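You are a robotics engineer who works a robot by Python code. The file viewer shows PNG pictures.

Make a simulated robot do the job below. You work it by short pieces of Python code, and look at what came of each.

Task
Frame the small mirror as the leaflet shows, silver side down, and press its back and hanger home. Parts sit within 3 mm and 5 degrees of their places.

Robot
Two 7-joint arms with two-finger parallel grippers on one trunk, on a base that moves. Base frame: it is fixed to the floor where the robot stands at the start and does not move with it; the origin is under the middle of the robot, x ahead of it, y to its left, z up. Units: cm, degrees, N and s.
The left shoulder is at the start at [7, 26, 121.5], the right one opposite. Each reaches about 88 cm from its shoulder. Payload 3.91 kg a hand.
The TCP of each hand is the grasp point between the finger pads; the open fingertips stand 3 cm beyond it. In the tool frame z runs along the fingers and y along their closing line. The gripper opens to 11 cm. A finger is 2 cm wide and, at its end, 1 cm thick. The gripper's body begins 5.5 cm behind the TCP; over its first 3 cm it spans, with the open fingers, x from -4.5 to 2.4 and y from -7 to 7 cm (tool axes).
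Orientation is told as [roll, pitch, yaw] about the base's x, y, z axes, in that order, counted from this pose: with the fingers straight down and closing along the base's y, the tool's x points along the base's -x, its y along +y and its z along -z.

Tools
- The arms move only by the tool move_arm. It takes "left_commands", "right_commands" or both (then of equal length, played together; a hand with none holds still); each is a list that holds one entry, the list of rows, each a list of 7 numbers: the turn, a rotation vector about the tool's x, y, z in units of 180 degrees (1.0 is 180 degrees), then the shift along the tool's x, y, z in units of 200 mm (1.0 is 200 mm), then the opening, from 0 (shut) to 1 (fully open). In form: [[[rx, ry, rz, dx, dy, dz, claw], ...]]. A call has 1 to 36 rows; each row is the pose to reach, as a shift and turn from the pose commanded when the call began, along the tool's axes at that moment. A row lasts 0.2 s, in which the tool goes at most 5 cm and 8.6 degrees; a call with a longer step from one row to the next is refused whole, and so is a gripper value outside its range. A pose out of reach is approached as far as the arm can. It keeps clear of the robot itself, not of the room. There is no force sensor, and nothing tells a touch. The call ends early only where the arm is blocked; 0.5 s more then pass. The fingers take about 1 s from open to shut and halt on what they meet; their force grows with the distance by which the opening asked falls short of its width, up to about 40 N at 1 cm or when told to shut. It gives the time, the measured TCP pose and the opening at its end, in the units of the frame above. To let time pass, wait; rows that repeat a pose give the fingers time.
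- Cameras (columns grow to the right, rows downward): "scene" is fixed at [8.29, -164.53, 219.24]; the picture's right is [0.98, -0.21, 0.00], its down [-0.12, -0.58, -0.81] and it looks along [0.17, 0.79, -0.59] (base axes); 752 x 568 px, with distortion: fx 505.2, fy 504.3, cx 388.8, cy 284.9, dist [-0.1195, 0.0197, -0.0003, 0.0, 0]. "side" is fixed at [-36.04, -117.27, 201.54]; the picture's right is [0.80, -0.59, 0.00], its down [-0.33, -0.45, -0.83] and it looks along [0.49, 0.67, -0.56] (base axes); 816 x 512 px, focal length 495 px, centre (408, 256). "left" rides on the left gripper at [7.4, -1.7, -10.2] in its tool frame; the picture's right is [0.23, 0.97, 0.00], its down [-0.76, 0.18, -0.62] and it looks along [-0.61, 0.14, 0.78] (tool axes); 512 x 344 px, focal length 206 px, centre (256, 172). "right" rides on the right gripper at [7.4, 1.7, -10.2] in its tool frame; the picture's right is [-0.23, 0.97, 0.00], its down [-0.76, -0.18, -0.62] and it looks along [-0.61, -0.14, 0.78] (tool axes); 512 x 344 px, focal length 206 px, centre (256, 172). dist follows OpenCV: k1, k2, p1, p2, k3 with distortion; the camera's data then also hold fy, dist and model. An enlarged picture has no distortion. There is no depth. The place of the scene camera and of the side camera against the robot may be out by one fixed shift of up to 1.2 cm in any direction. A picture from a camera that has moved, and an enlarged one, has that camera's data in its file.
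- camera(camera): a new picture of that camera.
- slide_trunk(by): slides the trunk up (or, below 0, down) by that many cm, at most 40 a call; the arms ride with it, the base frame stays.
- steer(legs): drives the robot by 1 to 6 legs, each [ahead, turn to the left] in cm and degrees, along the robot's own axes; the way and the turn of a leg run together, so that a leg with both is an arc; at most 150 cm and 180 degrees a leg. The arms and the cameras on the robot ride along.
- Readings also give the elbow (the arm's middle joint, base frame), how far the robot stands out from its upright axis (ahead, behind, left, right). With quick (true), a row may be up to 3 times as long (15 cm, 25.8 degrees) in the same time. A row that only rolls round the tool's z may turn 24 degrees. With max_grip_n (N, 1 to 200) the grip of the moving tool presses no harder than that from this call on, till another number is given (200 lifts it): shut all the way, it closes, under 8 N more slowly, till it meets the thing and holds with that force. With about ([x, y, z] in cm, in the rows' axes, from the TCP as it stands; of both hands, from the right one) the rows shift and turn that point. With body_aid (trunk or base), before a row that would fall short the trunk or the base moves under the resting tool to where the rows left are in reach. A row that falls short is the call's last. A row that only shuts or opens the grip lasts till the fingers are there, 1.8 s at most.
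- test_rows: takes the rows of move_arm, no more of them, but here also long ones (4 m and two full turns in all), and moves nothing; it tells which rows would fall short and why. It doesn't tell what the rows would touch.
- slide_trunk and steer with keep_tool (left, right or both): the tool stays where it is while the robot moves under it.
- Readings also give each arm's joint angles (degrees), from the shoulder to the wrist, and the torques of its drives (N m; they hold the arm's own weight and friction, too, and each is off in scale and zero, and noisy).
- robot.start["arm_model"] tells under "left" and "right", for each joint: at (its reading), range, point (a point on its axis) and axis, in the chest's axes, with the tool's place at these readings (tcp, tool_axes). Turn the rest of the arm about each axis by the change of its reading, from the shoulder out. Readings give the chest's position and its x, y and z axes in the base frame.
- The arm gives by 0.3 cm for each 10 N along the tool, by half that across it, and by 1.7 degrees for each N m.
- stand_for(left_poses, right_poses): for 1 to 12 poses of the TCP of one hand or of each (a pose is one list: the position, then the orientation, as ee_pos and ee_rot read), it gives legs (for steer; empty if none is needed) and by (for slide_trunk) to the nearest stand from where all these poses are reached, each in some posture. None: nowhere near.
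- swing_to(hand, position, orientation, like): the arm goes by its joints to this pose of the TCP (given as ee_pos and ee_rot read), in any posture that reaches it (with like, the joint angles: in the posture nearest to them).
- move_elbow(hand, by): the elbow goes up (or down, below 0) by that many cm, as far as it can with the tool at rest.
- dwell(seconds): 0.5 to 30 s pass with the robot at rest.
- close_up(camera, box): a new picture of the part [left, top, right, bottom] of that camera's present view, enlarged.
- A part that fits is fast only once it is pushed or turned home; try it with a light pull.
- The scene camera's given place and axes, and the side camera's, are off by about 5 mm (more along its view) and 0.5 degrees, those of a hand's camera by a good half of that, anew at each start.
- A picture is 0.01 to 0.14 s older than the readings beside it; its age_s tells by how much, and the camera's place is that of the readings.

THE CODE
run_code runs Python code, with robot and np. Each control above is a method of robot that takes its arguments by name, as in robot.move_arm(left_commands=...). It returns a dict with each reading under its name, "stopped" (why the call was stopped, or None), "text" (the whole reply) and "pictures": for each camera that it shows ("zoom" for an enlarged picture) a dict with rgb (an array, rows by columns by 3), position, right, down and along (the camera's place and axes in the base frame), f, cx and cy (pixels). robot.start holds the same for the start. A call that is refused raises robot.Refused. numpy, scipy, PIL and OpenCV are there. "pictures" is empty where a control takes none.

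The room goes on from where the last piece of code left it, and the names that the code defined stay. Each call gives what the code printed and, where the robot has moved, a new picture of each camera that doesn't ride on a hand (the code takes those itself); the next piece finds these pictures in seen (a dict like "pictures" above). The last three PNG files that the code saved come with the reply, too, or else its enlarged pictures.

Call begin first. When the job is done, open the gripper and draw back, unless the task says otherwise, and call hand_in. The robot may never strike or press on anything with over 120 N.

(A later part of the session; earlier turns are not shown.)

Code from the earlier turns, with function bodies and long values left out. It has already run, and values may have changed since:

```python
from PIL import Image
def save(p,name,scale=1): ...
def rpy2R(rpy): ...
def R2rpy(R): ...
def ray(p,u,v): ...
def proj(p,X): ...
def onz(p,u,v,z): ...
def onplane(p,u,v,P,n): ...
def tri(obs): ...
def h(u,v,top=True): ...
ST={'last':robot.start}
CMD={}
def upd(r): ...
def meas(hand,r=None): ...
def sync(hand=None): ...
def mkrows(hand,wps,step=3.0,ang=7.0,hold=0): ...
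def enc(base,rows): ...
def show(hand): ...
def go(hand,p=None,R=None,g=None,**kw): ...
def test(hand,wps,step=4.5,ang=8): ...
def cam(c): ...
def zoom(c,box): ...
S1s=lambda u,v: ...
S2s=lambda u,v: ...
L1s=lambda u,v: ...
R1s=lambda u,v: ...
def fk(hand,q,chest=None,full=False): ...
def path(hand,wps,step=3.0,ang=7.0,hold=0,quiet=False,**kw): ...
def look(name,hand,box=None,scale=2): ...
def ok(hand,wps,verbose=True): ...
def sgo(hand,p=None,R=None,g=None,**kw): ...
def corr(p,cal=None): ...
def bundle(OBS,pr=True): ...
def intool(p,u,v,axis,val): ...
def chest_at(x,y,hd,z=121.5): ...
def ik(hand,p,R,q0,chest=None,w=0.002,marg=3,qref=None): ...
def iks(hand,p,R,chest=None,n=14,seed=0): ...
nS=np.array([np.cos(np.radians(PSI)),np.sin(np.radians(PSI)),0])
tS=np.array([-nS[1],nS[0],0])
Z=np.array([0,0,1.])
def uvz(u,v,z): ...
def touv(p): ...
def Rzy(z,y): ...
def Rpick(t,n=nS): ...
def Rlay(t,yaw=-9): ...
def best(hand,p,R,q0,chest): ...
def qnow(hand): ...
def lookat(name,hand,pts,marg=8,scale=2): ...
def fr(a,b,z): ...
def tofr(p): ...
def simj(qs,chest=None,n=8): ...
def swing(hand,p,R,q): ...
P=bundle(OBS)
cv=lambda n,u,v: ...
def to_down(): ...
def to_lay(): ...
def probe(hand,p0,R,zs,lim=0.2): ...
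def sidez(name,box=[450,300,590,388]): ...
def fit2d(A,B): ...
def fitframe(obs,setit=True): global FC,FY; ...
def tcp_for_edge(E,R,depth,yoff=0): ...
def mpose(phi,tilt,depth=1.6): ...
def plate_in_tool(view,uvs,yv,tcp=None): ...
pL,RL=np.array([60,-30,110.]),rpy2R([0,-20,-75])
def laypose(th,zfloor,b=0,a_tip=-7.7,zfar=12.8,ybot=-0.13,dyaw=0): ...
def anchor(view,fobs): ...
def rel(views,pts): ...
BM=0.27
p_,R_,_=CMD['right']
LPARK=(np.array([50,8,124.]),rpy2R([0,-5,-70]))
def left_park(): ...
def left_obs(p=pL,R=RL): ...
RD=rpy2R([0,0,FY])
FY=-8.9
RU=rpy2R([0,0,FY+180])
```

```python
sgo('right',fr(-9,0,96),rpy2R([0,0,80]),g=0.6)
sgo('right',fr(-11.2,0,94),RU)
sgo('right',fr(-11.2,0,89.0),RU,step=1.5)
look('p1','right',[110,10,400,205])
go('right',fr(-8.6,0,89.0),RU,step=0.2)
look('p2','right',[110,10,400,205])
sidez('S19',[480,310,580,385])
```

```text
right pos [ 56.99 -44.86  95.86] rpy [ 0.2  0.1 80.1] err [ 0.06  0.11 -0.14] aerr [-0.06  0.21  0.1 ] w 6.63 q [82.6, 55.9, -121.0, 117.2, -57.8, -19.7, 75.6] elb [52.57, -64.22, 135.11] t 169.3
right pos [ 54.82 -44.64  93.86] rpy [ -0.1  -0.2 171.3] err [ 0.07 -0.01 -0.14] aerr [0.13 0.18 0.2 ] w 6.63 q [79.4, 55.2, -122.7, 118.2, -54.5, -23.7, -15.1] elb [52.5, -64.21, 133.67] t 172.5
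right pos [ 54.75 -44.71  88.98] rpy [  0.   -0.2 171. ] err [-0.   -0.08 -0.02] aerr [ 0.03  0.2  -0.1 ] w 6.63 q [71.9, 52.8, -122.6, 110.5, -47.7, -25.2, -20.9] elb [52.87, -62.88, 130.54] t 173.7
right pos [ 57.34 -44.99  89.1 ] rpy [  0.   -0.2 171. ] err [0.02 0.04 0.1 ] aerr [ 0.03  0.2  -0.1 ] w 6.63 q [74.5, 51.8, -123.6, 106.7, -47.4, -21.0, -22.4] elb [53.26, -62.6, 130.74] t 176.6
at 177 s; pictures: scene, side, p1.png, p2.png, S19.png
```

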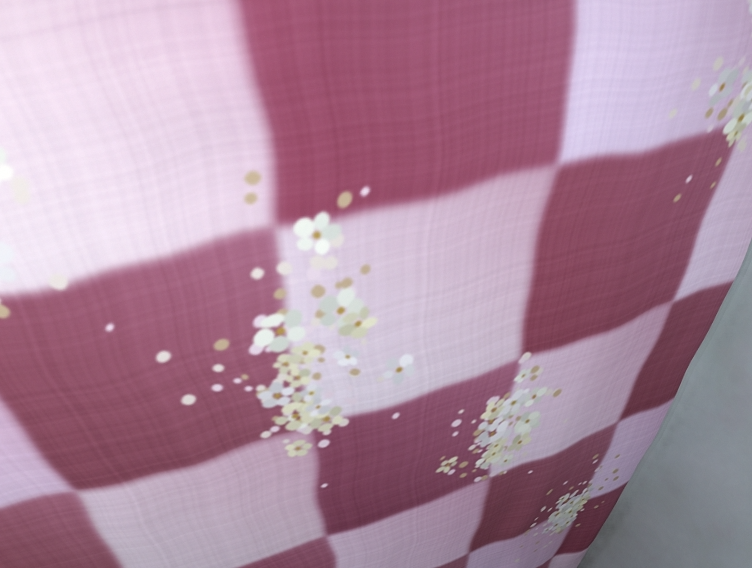

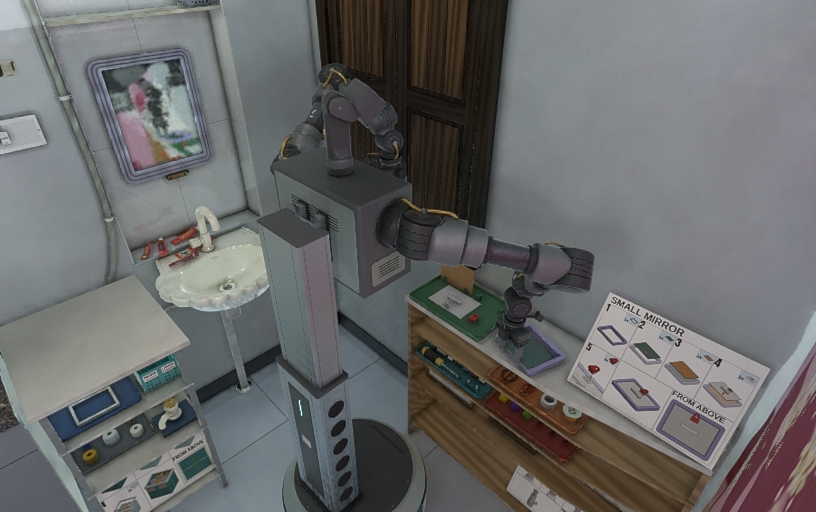

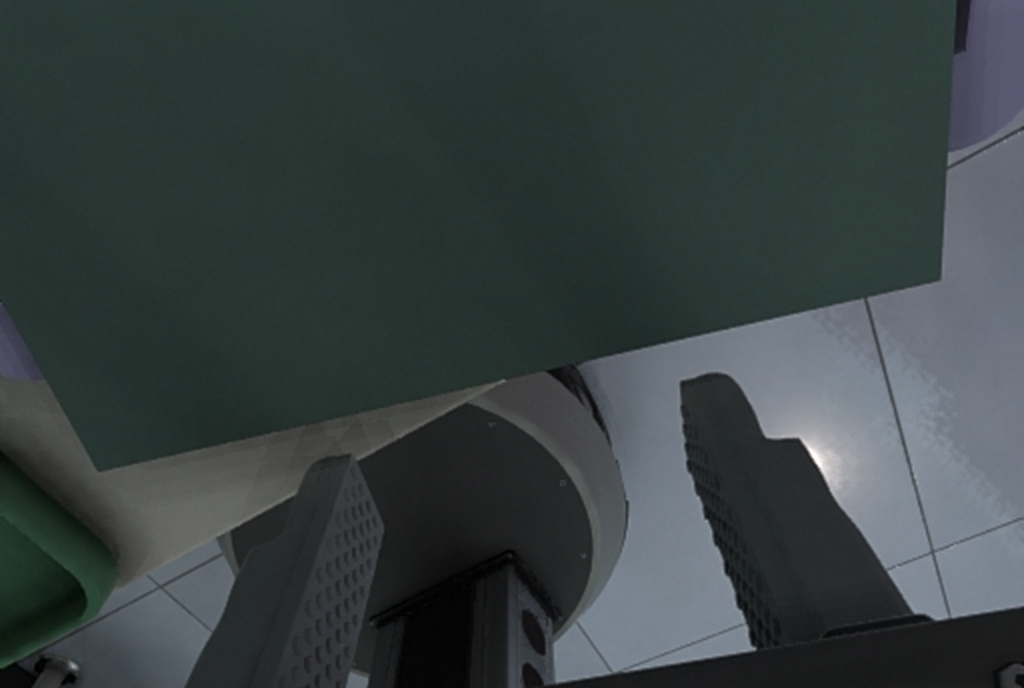

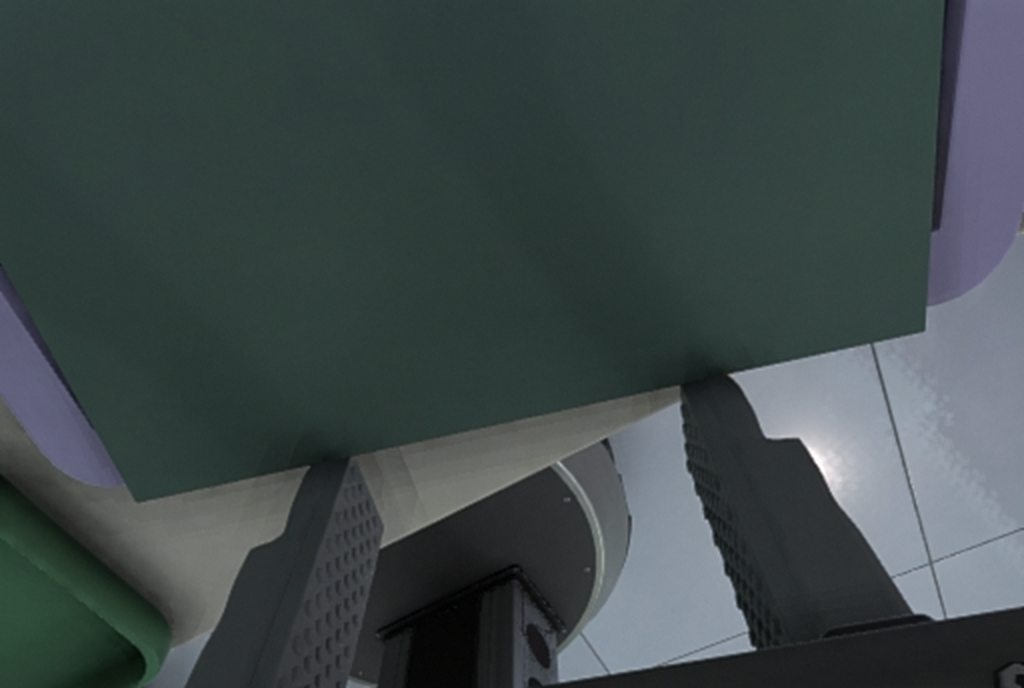

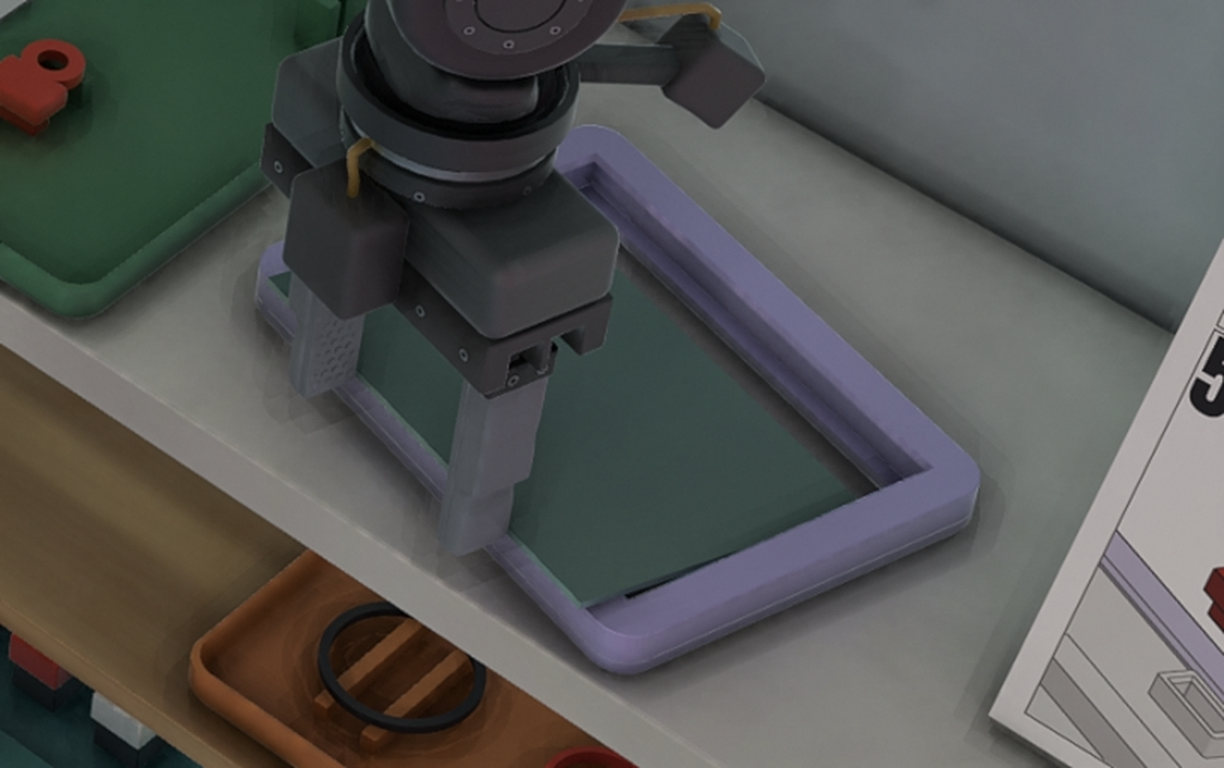

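```python
go('right',fr(-7.3,0,88.96),RU,step=0.15)
look('p3','right',[110,10,400,205])
go('right',fr(-6.72,0,88.96),RU,step=0.1,hold=2)
look('p4','right',[110,10,400,205])
sidez('S20',[480,310,580,385])
```

```text
right pos [ 58.65 -45.26  89.04] rpy [  0.   -0.2 171. ] err [ 0.04 -0.03  0.08] aerr [ 0.03  0.2  -0.1 ] w 6.63 q [74.8, 51.3, -123.1, 104.3, -47.6, -19.2, -23.6] elb [53.44, -62.47, 131.12] t 178.7
right pos [ 59.12 -45.34  89.01] rpy [  0.   -0.1 171. ] err [-0.06 -0.02  0.05] aerr [ 0.02  0.1  -0.1 ] w 6.63 q [74.9, 51.1, -122.9, 103.2, -47.6, -18.4, -24.2] elb [53.65, -62.17, 131.15] t 180.4
at 180 s; pictures: scene, side, p3.png, p4.png, S20.png
```

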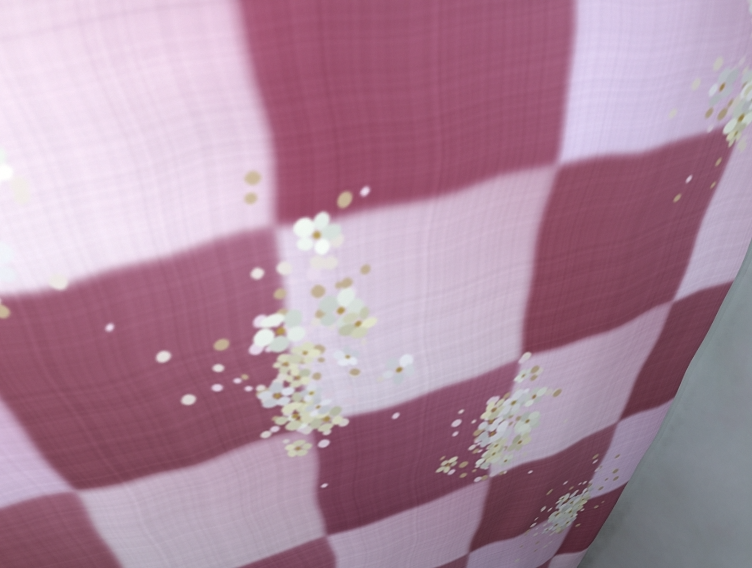

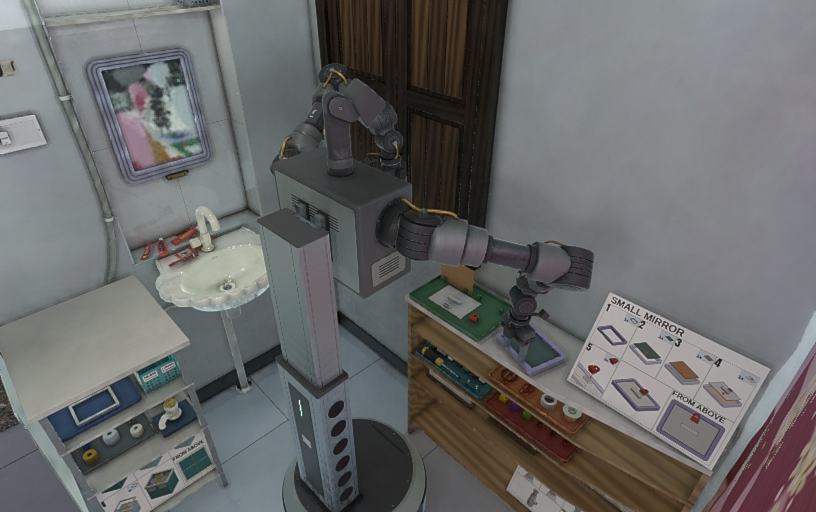

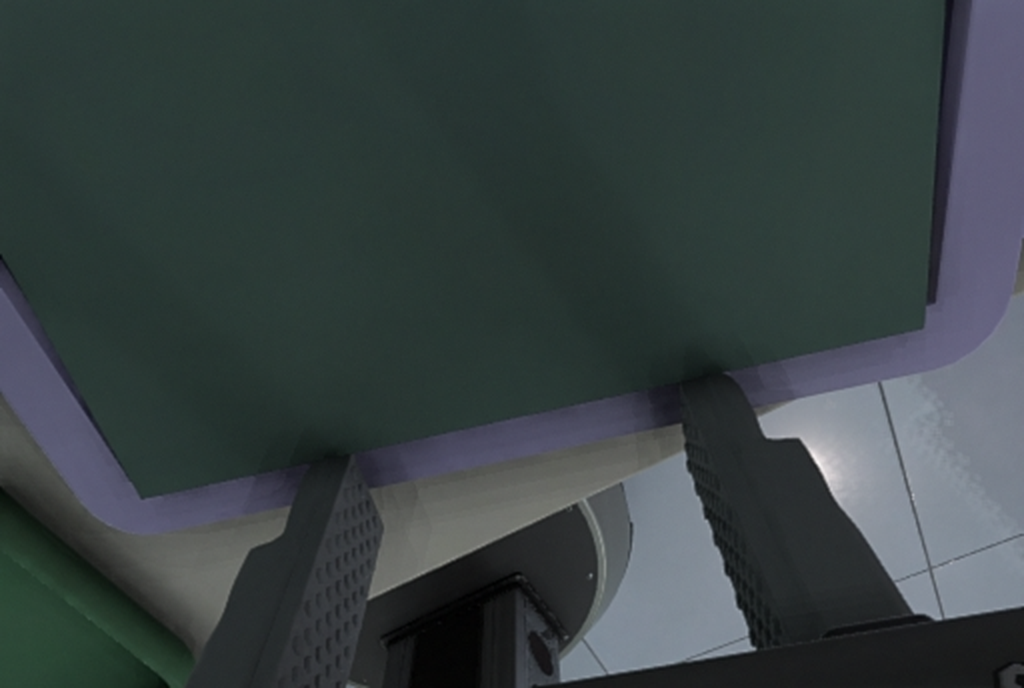

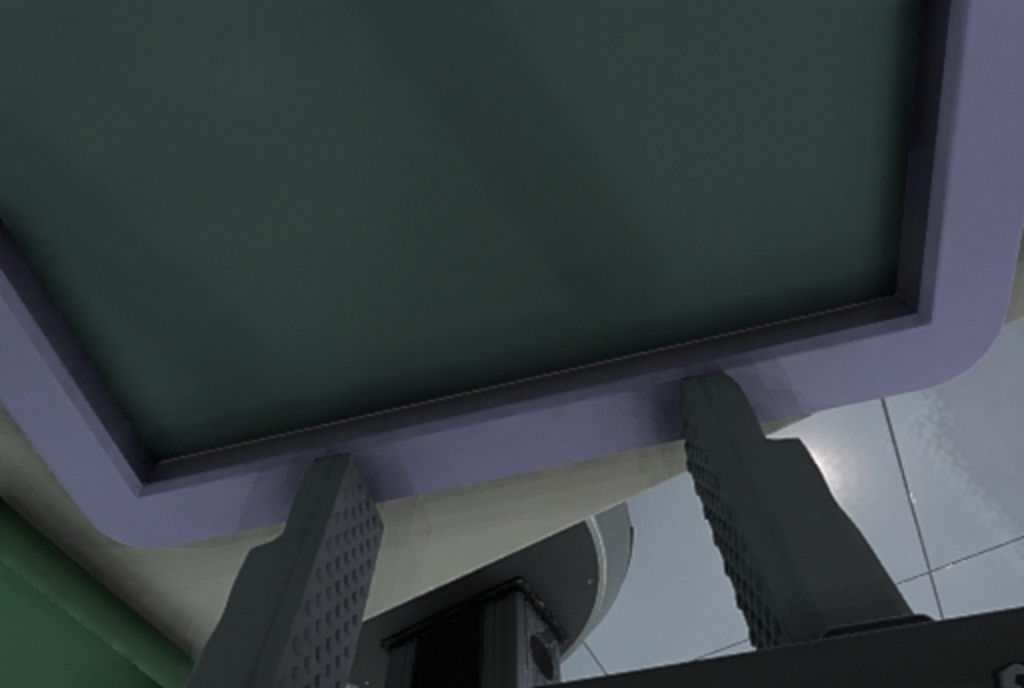

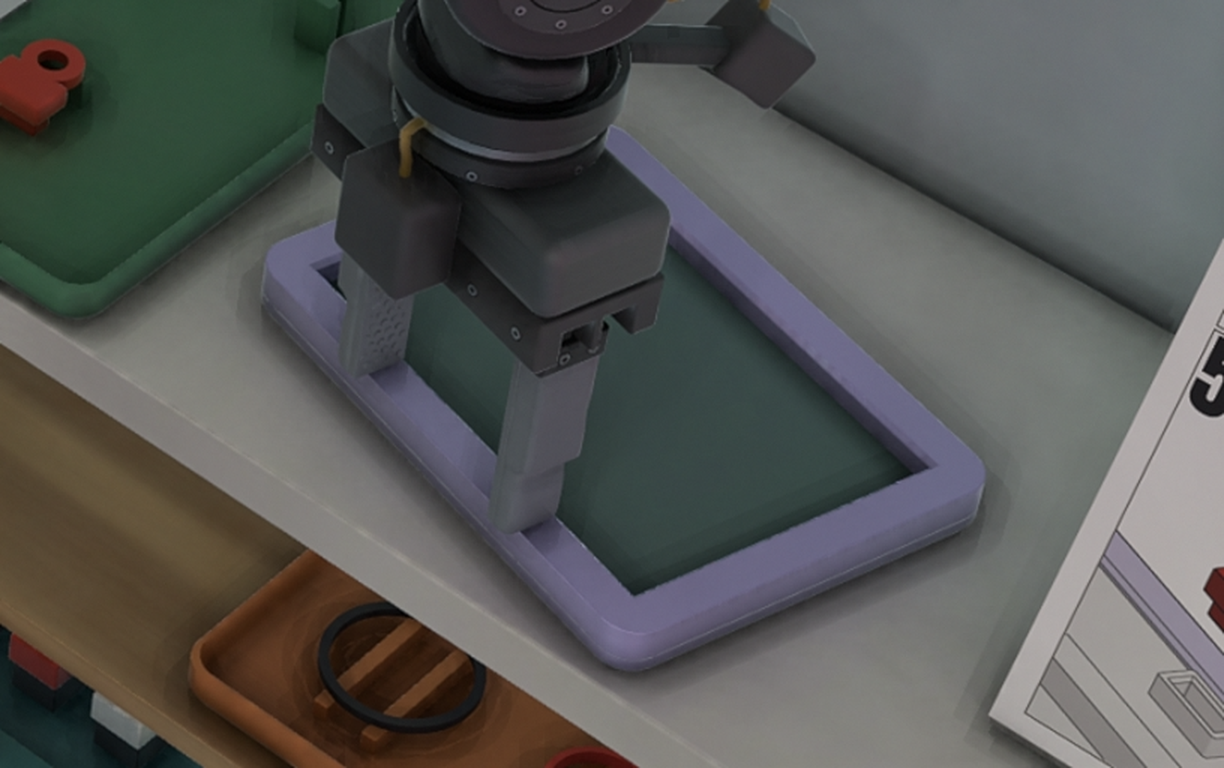

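```python
go('right',fr(-6.72,0,91),RU,step=1)
sgo('right',fr(-2,0,99),rpy2R([0,0,90]),g=1)
look('g5','right',[110,0,400,195])
LPARK=(np.array([44,22,126.]),rpy2R([0,-5,-70])); sgo('left',*LPARK)
ctop=(P['cTR']+P['cTL'])/2+0.15*nS; ctop[2]=95.85
sgo('right',uvz(62,-30,105),Rpick(12),g=0.2)
sgo('right',uvz(65.0,-21,101),Rpick(8))
look('c1','right',[190,20,330,190])
look('c2','right',[215,60,300,117])
```

```text
right pos [ 59.07 -45.42  91.  ] rpy [  0.   -0.1 171. ] err [-0.11 -0.1   0.  ] aerr [ 0.02  0.1  -0.1 ] w 6.63 q [77.3, 52.5, -122.3, 106.3, -50.4, -18.3, -22.5] elb [53.33, -63.05, 132.13] t 181.4
right pos [ 63.81 -46.2   99.  ] rpy [-0.2 -0.1 89.9] err [-0.03 -0.15  0.  ] aerr [ 0.1 -0.2 -0.1] w 11.0 q [83.5, 55.7, -111.4, 106.5, -65.1, -10.9, 58.3] elb [52.76, -64.16, 135.63] t 184.1
left pos [ 44.05  21.98 125.81] rpy [ -0.1  -5.1 -69.8] err [ 0.05 -0.02 -0.19] aerr [-0.13  0.06  0.19] w 11.01 q [133.6, 54.7, -114.6, 143.7, -72.0, 23.2, 99.6] elb [30.82, 44.61, 155.05] t 185.8
right pos [ 65.23 -21.75 104.98] rpy [-11.9  -0.1  97.4] err [-0.08  0.13 -0.02] aerr [0.09 0.11 0.1 ] w 3.32 q [90.3, 22.2, -109.5, 111.0, -71.5, -18.4, 89.3] elb [62.56, -44.27, 138.94] t 188.2
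right pos [ 67.18 -12.68 100.89] rpy [-7.9 -0.2 97.3] err [ 0.04 -0.11 -0.11] aerr [0.19 0.12 0.  ] w 2.23 q [86.1, 7.9, -109.7, 89.3, -68.7, -11.4, 83.0] elb [62.71, -35.19, 135.66] t 189.8
at 190 s; pictures: scene, side, g5.png, c1.png, c2.png
```

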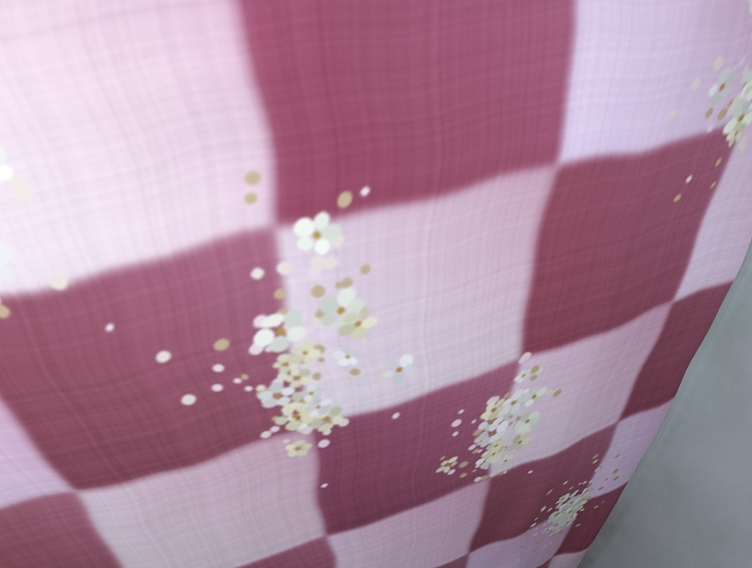

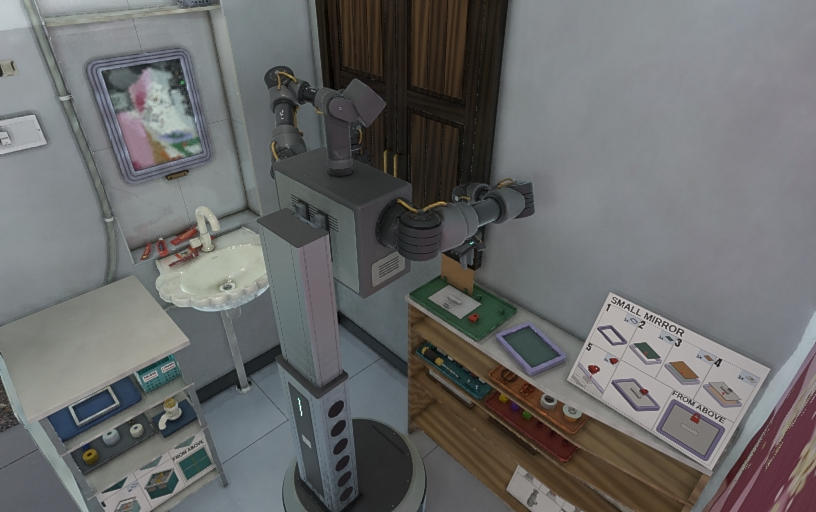

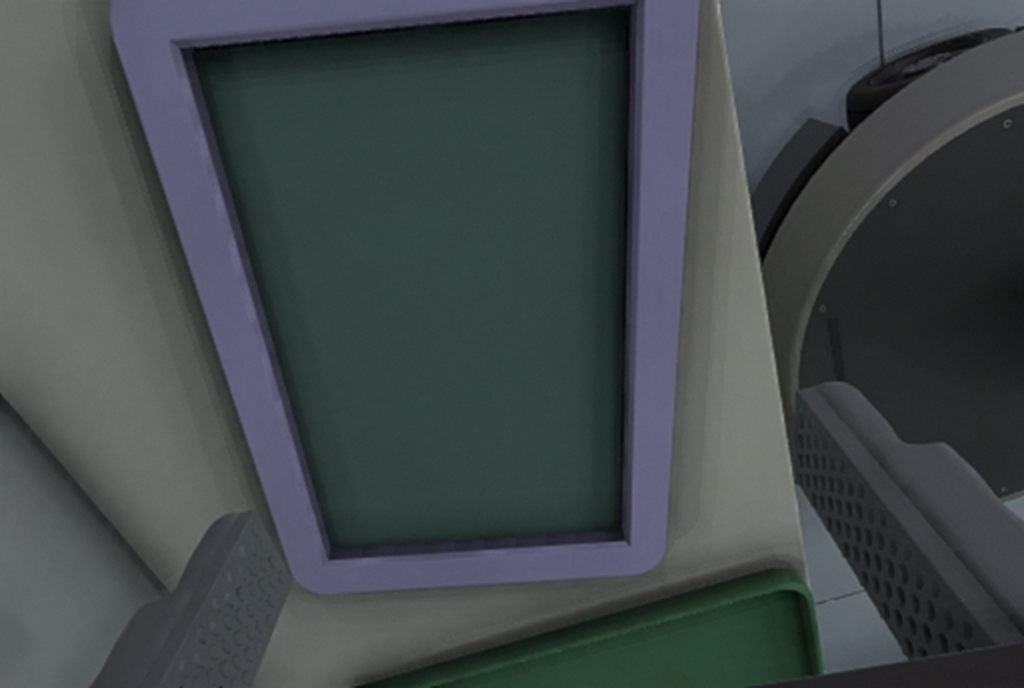

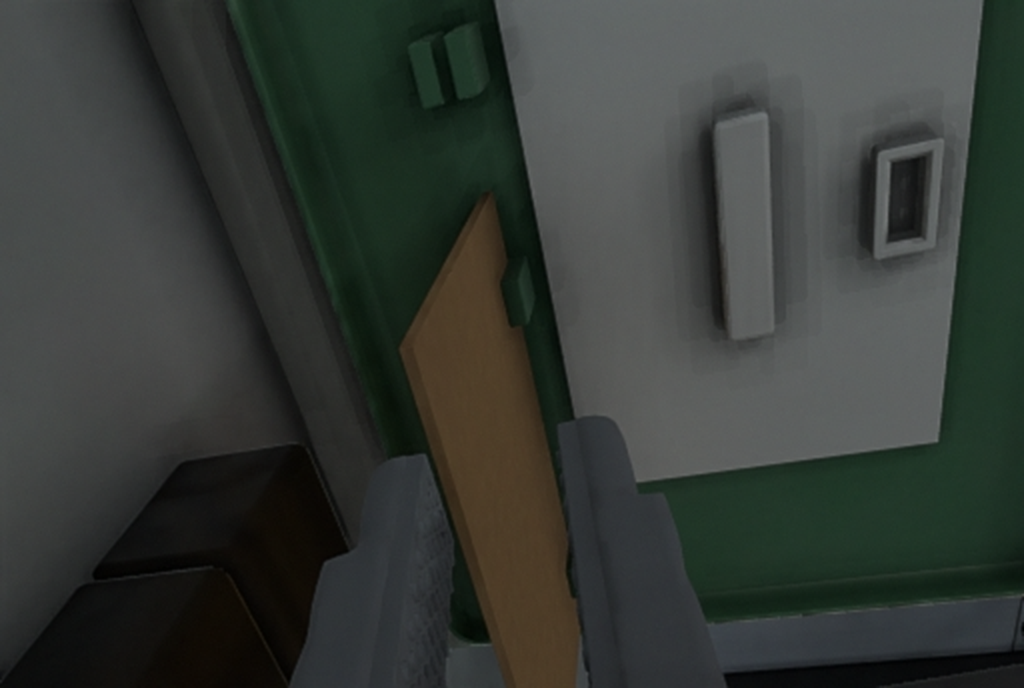

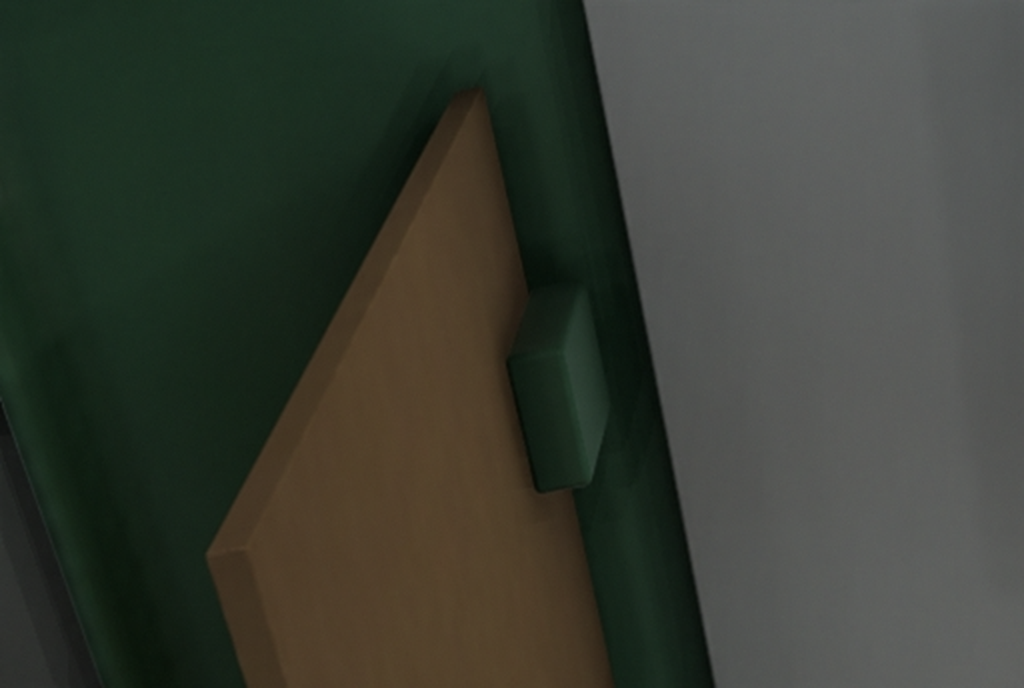

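```python
print('card top',touv(onz(*cv('c2',207,553),95.87)),touv(onz(*cv('c2',248,547),95.87)))
print('card bot',touv(onz(*cv('c2',457,95),84.55)),touv(onz(*cv('c2',483,88),84.55)))
# empty clip, top faces: m2 and c1
for nm,o in [('rear clip far-inner',[cv('m2',826,148),cv('c1',444,105)]),('front clip far-inner',[cv('m2',849,147),cv('c1',459,100)]),('rear far-outer',[cv('m2',798,149),cv('c1',423,109)])]:
    X,e=tri(o); print(nm,touv(X),e)
for uv in [(798,149),(826,148),(849,147),(875,146)]: print(touv(onz(*cv('m2',*uv),86.8)))
for uv in [(489,312),(508,310),(522,306),(539,304)]: print(touv(onz(*cv('m4',*uv),86.8)))
print('clip front',touv(onz(*cv('c2',509,361),86.8)),touv(onz(*cv('c2',560,353),86.8)))
X,e=tri([cv('c1',222,568),cv('m1',459,560),cv('a2z',445,592)]); print('win',touv(X),e)
for uv in [(222,568),(283,688),(303,446),(93,578)]: print(touv(onplane(*cv('c1',*uv),X,tS)))
```

```text
card top [ 67.34 -23.01  95.87] [ 67.06 -23.    95.87]
card bot [ 67.34 -23.04  84.55] [ 67.07 -23.05  84.55]
rear clip far-inner [ 67.43 -25.68  86.38] [0.05 0.05]
front clip far-inner [ 66.99 -25.72  86.49] [0.05 0.05]
rear far-outer [ 67.96 -25.73  86.48] [0.06 0.06]
[ 67.87 -25.88  86.8 ]
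[ 67.34 -25.87  86.8 ]
[ 66.92 -25.86  86.8 ]
[ 66.46 -25.86  86.8 ]
[ 67.95 -25.99  86.8 ]
[ 67.37 -25.95  86.8 ]
[ 66.94 -25.99  86.8 ]
[ 66.43 -25.96  86.8 ]
clip front [ 66.96 -21.11  86.8 ] [ 66.46 -21.09  86.8 ]
win [ 72.29 -19.48  97.17] [0.12 0.12 0.13]
[ 72.26 -19.48  97.36]
[ 69.34 -19.48 101.38]
[ 72.15 -19.48  91.92]
[ 75.73 -19.48  97.12]
at 190 s; pictures: none, as the robot has not moved
```

```python
cpiv=uvz(67.18,-15.25,85.5)
def cpose(phi,tilt,depth=1.5):
    f=np.radians(phi); E=cpiv+10.37*(-nS*np.sin(f)+Z*np.cos(f)); R=Rpick(tilt,nS)
    return tcp_for_edge(E,R,depth,-depth/2*np.tan(np.radians(tilt-phi))),R
p_,R_=cpose(0,11)
sgo('right',p_-3.5*R_[:,2],R_,g=1.8/11,step=1.5)
sgo('right',p_,R_,step=0.7)
look('c3','right',[150,0,420,200])
path('right',[(*cpose(2,7.5),1.3/11),(*cpose(3.7,3.7),0.9/11)],step=0.15,ang=0.8,hold=2)
print(ST['last']['right_joint torques'])
look('c4','right',[100,0,420,214])
sidez('S21',[420,225,520,315])
```

```text
right pos [ 67.45  -6.6  100.79] rpy [-11.    0.1  97.3] err [-0.03  0.13  0.04] aerr [-0.1  -0.01  0.  ] w 1.8 q [85.0, -1.0, -109.3, 80.3, -69.0, -12.6, 83.3] elb [61.54, -29.14, 135.04] t 191.2
right pos [68.14 -6.73 97.35] rpy [-10.9   0.   97.5] err [-0.01 -0.09  0.04] aerr [-0.01  0.1   0.2 ] w 1.8 q [81.6, -2.2, -112.3, 74.6, -64.7, -13.2, 79.3] elb [61.1, -28.4, 133.14] t 192.7
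right pos [67.83 -6.73 97.37] rpy [-3.7  0.  97.5] err [ 0.02 -0.04  0.02] aerr [0.  0.  0.2] w 0.98 q [81.2, -3.1, -111.2, 68.6, -66.6, -4.4, 74.8] elb [61.0, -27.79, 132.92] t 195.3
[22.17, -2.05, 8.2, -1.0, -0.01, 0.02, 0.04]
at 195 s; pictures: scene, side, c3.png, c4.png, S21.png
```

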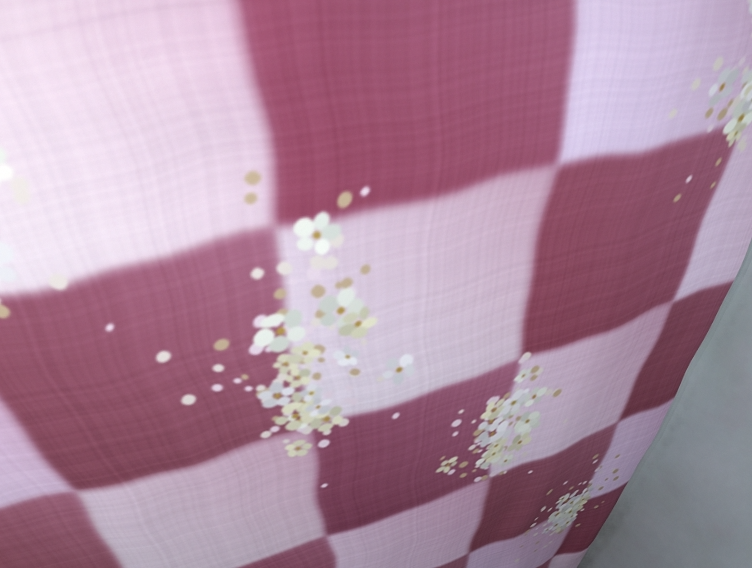

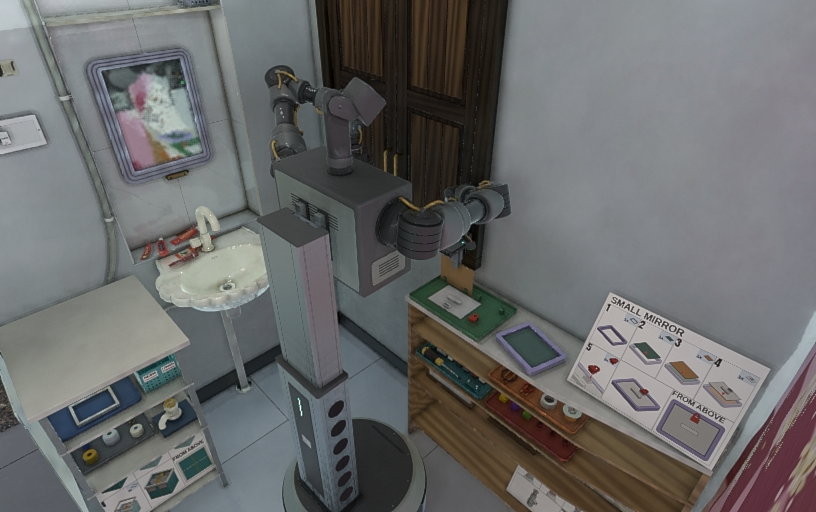

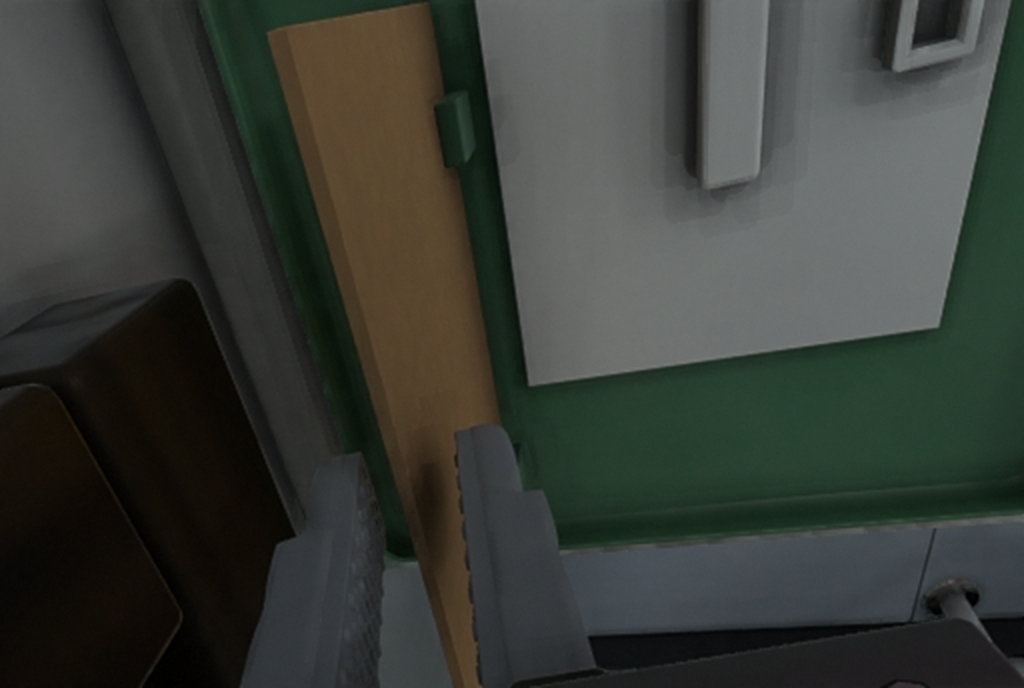

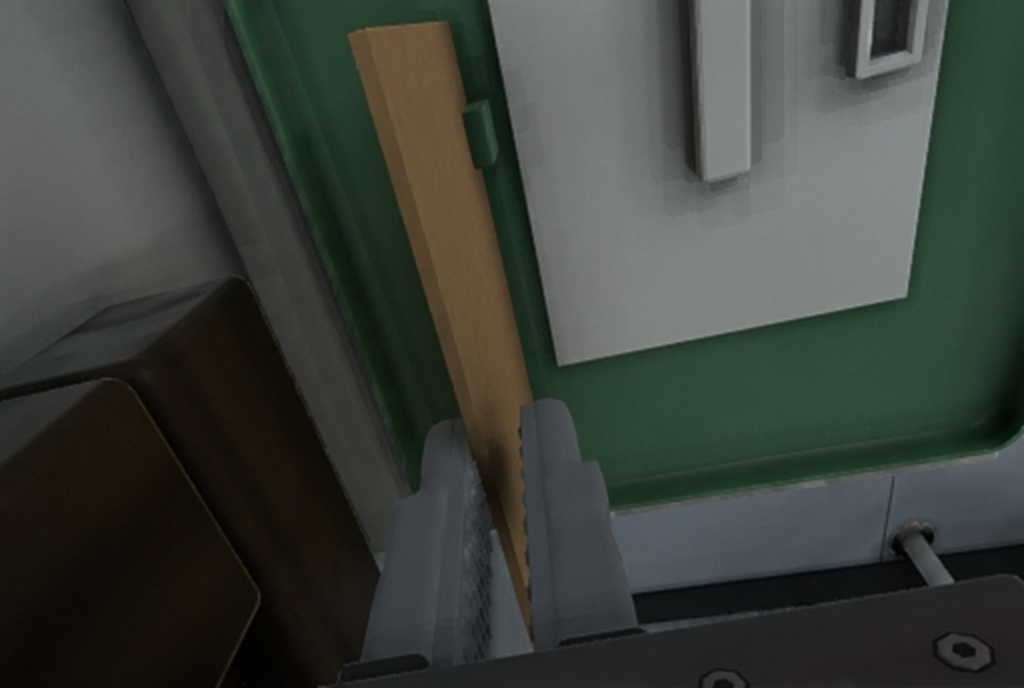

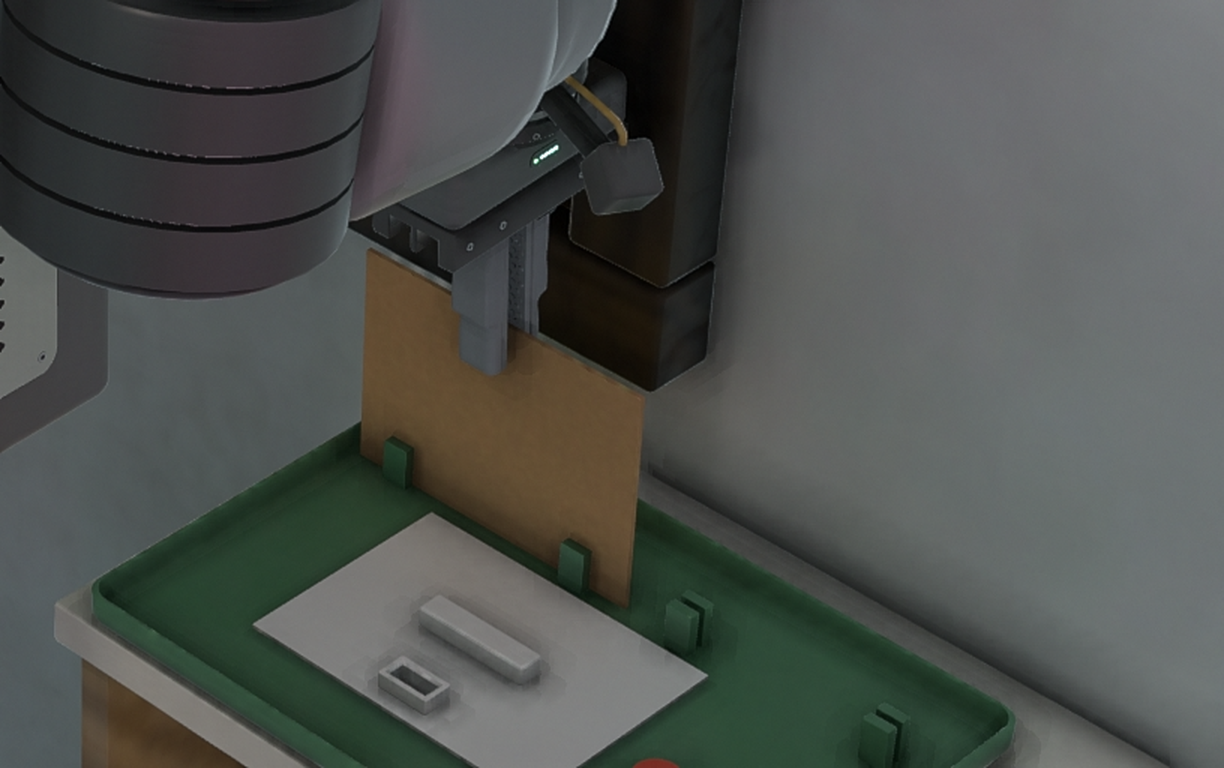

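```python
go('right',*cpose(3.4,3.4),step=0.1,quiet=True)
go('right',g=0.0,hold=5,max_grip_n=20)
print(ST['last']['right_joint torques'])
look('c5','right',[100,0,420,214])
p_,R_,_=CMD['right']
go('right',p_-0.8*R_[:,2],step=0.2)
print(ST['last']['right_joint torques'])
sidez('S22',[420,225,520,315])
look('c6','right',[100,0,420,214])
```

```text
right pos [67.88 -6.71 97.19] rpy [-2.8 -0.1 97.3] err [ 0.01 -0.03 -0.16] aerr [0.02 0.61 0.  ] w 0.21 q [81.2, -3.4, -111.1, 67.5, -66.8, -3.3, 74.0] elb [60.91, -28.0, 132.73] t 197.2
[21.98, -1.57, 7.73, -1.04, 0.09, -0.33, 0.03]
right pos [67.89 -6.69 97.96] rpy [-3.2  0.  97.3] err [ 0.06 -0.   -0.19] aerr [-0.03  0.2   0.  ] w 0.22 q [81.8, -3.0, -110.6, 68.8, -67.5, -3.6, 74.9] elb [61.03, -28.24, 133.23] t 198.4
[23.93, -0.73, 9.22, -1.17, 0.0, -0.12, -0.13]
at 198 s; pictures: scene, side, c5.png, S22.png, c6.png
```

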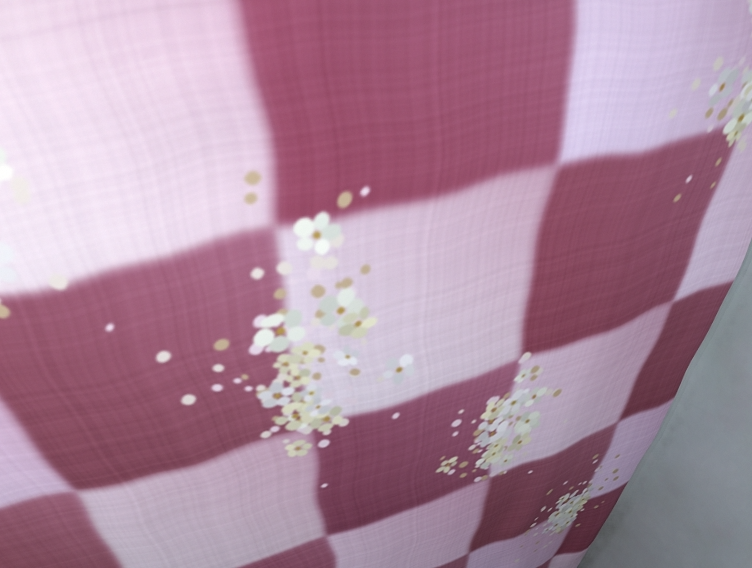

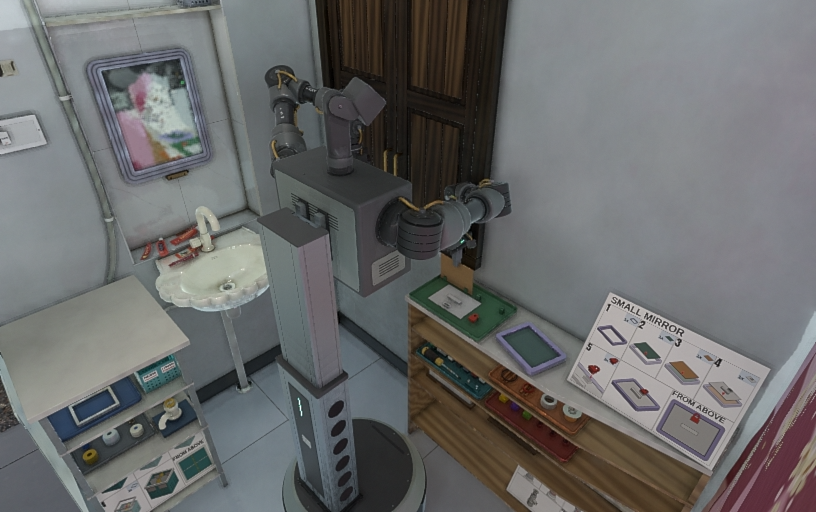

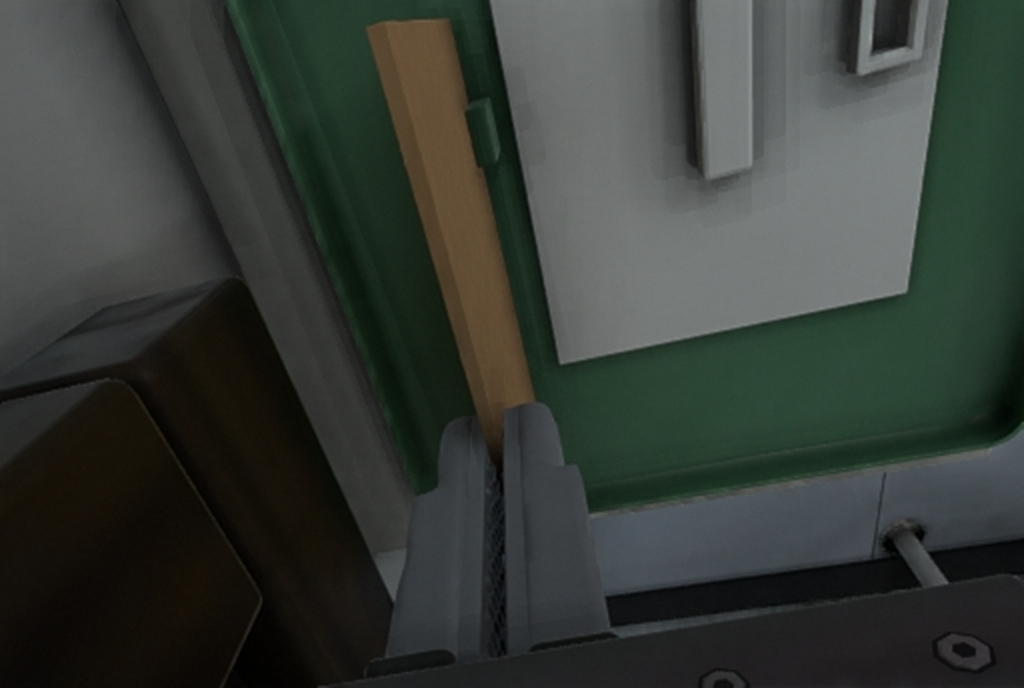

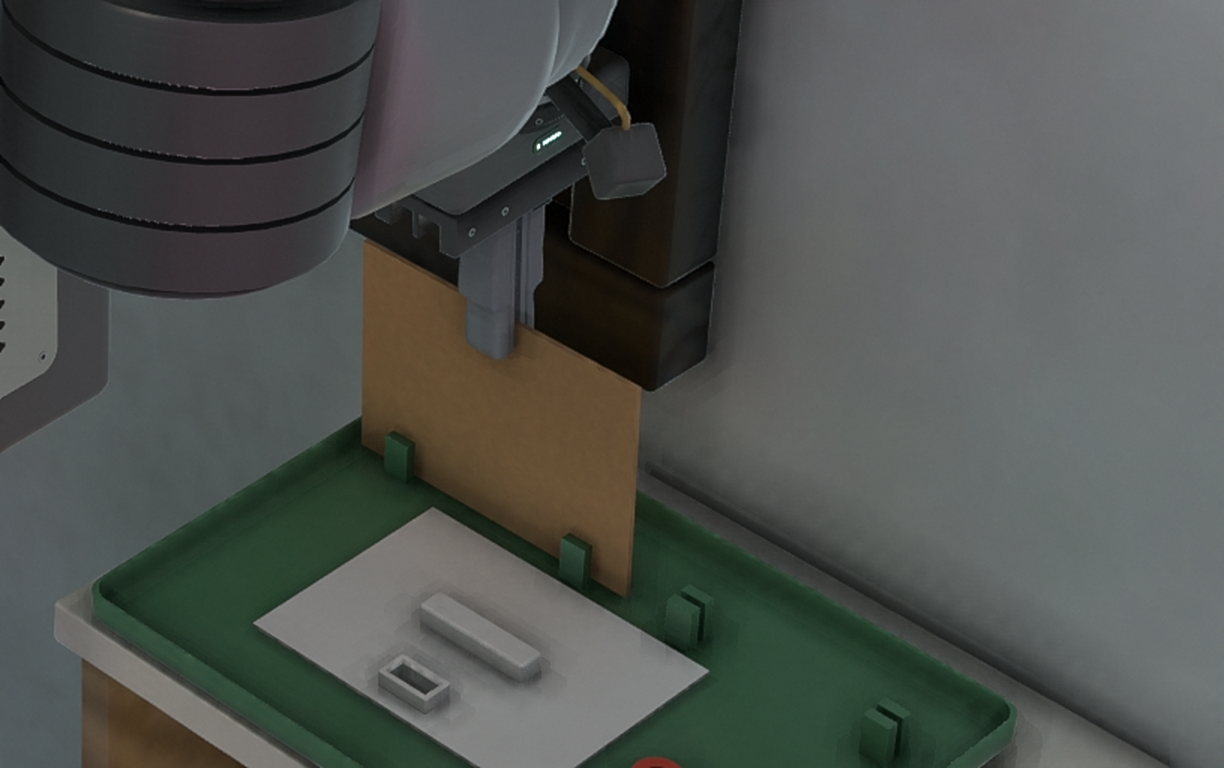

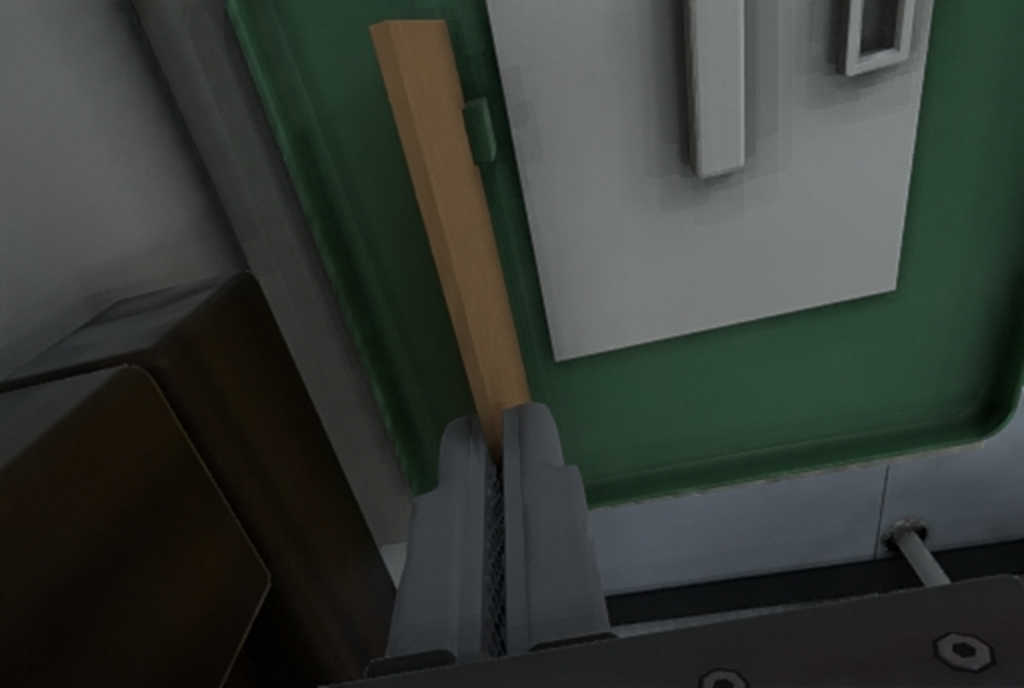

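```python
def crop(name,box=[420,225,520,315]):
    p=zoom('side',box); return np.asarray(p['rgb'])
ims=[]
p_,R_=cpose(2.9,2.9)
for d in (0.8,1.2,1.6,2.0):
    go('right',p_-d*R_[:,2],R_,step=0.15)
    print(ST['last']['right_joint torques'])
    ims.append(crop('x',[425,270,525,333]))
    
Image.fromarray(np.vstack([np.hstack(ims[:2]),np.hstack(ims[2:])])).save('mos.png')
```

```text
right pos [67.91 -6.59 98.15] rpy [-3.   0.1 97.2] err [-0.03  0.08 -0.  ] aerr [-0.09 -0.11 -0.1 ] w 0.22 q [81.9, -3.1, -110.5, 68.6, -67.7, -3.4, 74.8] elb [60.94, -27.54, 133.52] t 198.7
[23.48, -1.45, 9.07, -1.06, -0.05, -0.08, -0.07]
right pos [67.92 -6.68 98.49] rpy [-2.8  0.1 97.3] err [ 0.   -0.01 -0.06] aerr [-0.11  0.09 -0.  ] w 0.17 q [82.2, -3.2, -110.2, 68.7, -68.2, -3.0, 74.9] elb [60.94, -27.63, 133.64] t 199.8
[24.88, -1.02, 9.73, -1.92, -0.03, -0.3, -0.15]
right pos [67.96 -6.54 99.12] rpy [-2.7  0.  97.3] err [0.06 0.14 0.17] aerr [-0.03  0.2  -0.  ] w 0.17 q [82.8, -2.9, -109.8, 69.2, -68.7, -2.7, 75.1] elb [61.12, -28.25, 134.01] t 200.9
[23.0, -1.25, 7.95, -1.64, -0.06, -0.35, -0.07]
right pos [67.97 -6.55 99.43] rpy [-2.9  0.1 97.4] err [0.09 0.13 0.08] aerr [-0.1  -0.01  0.1 ] w 0.17 q [83.1, -2.7, -109.5, 70.0, -69.0, -3.0, 75.7] elb [61.24, -28.28, 134.42] t 201.8
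[22.71, -0.79, 8.61, -1.56, -0.08, 0.04, -0.08]
at 202 s; pictures: scene, side, mos.png
```

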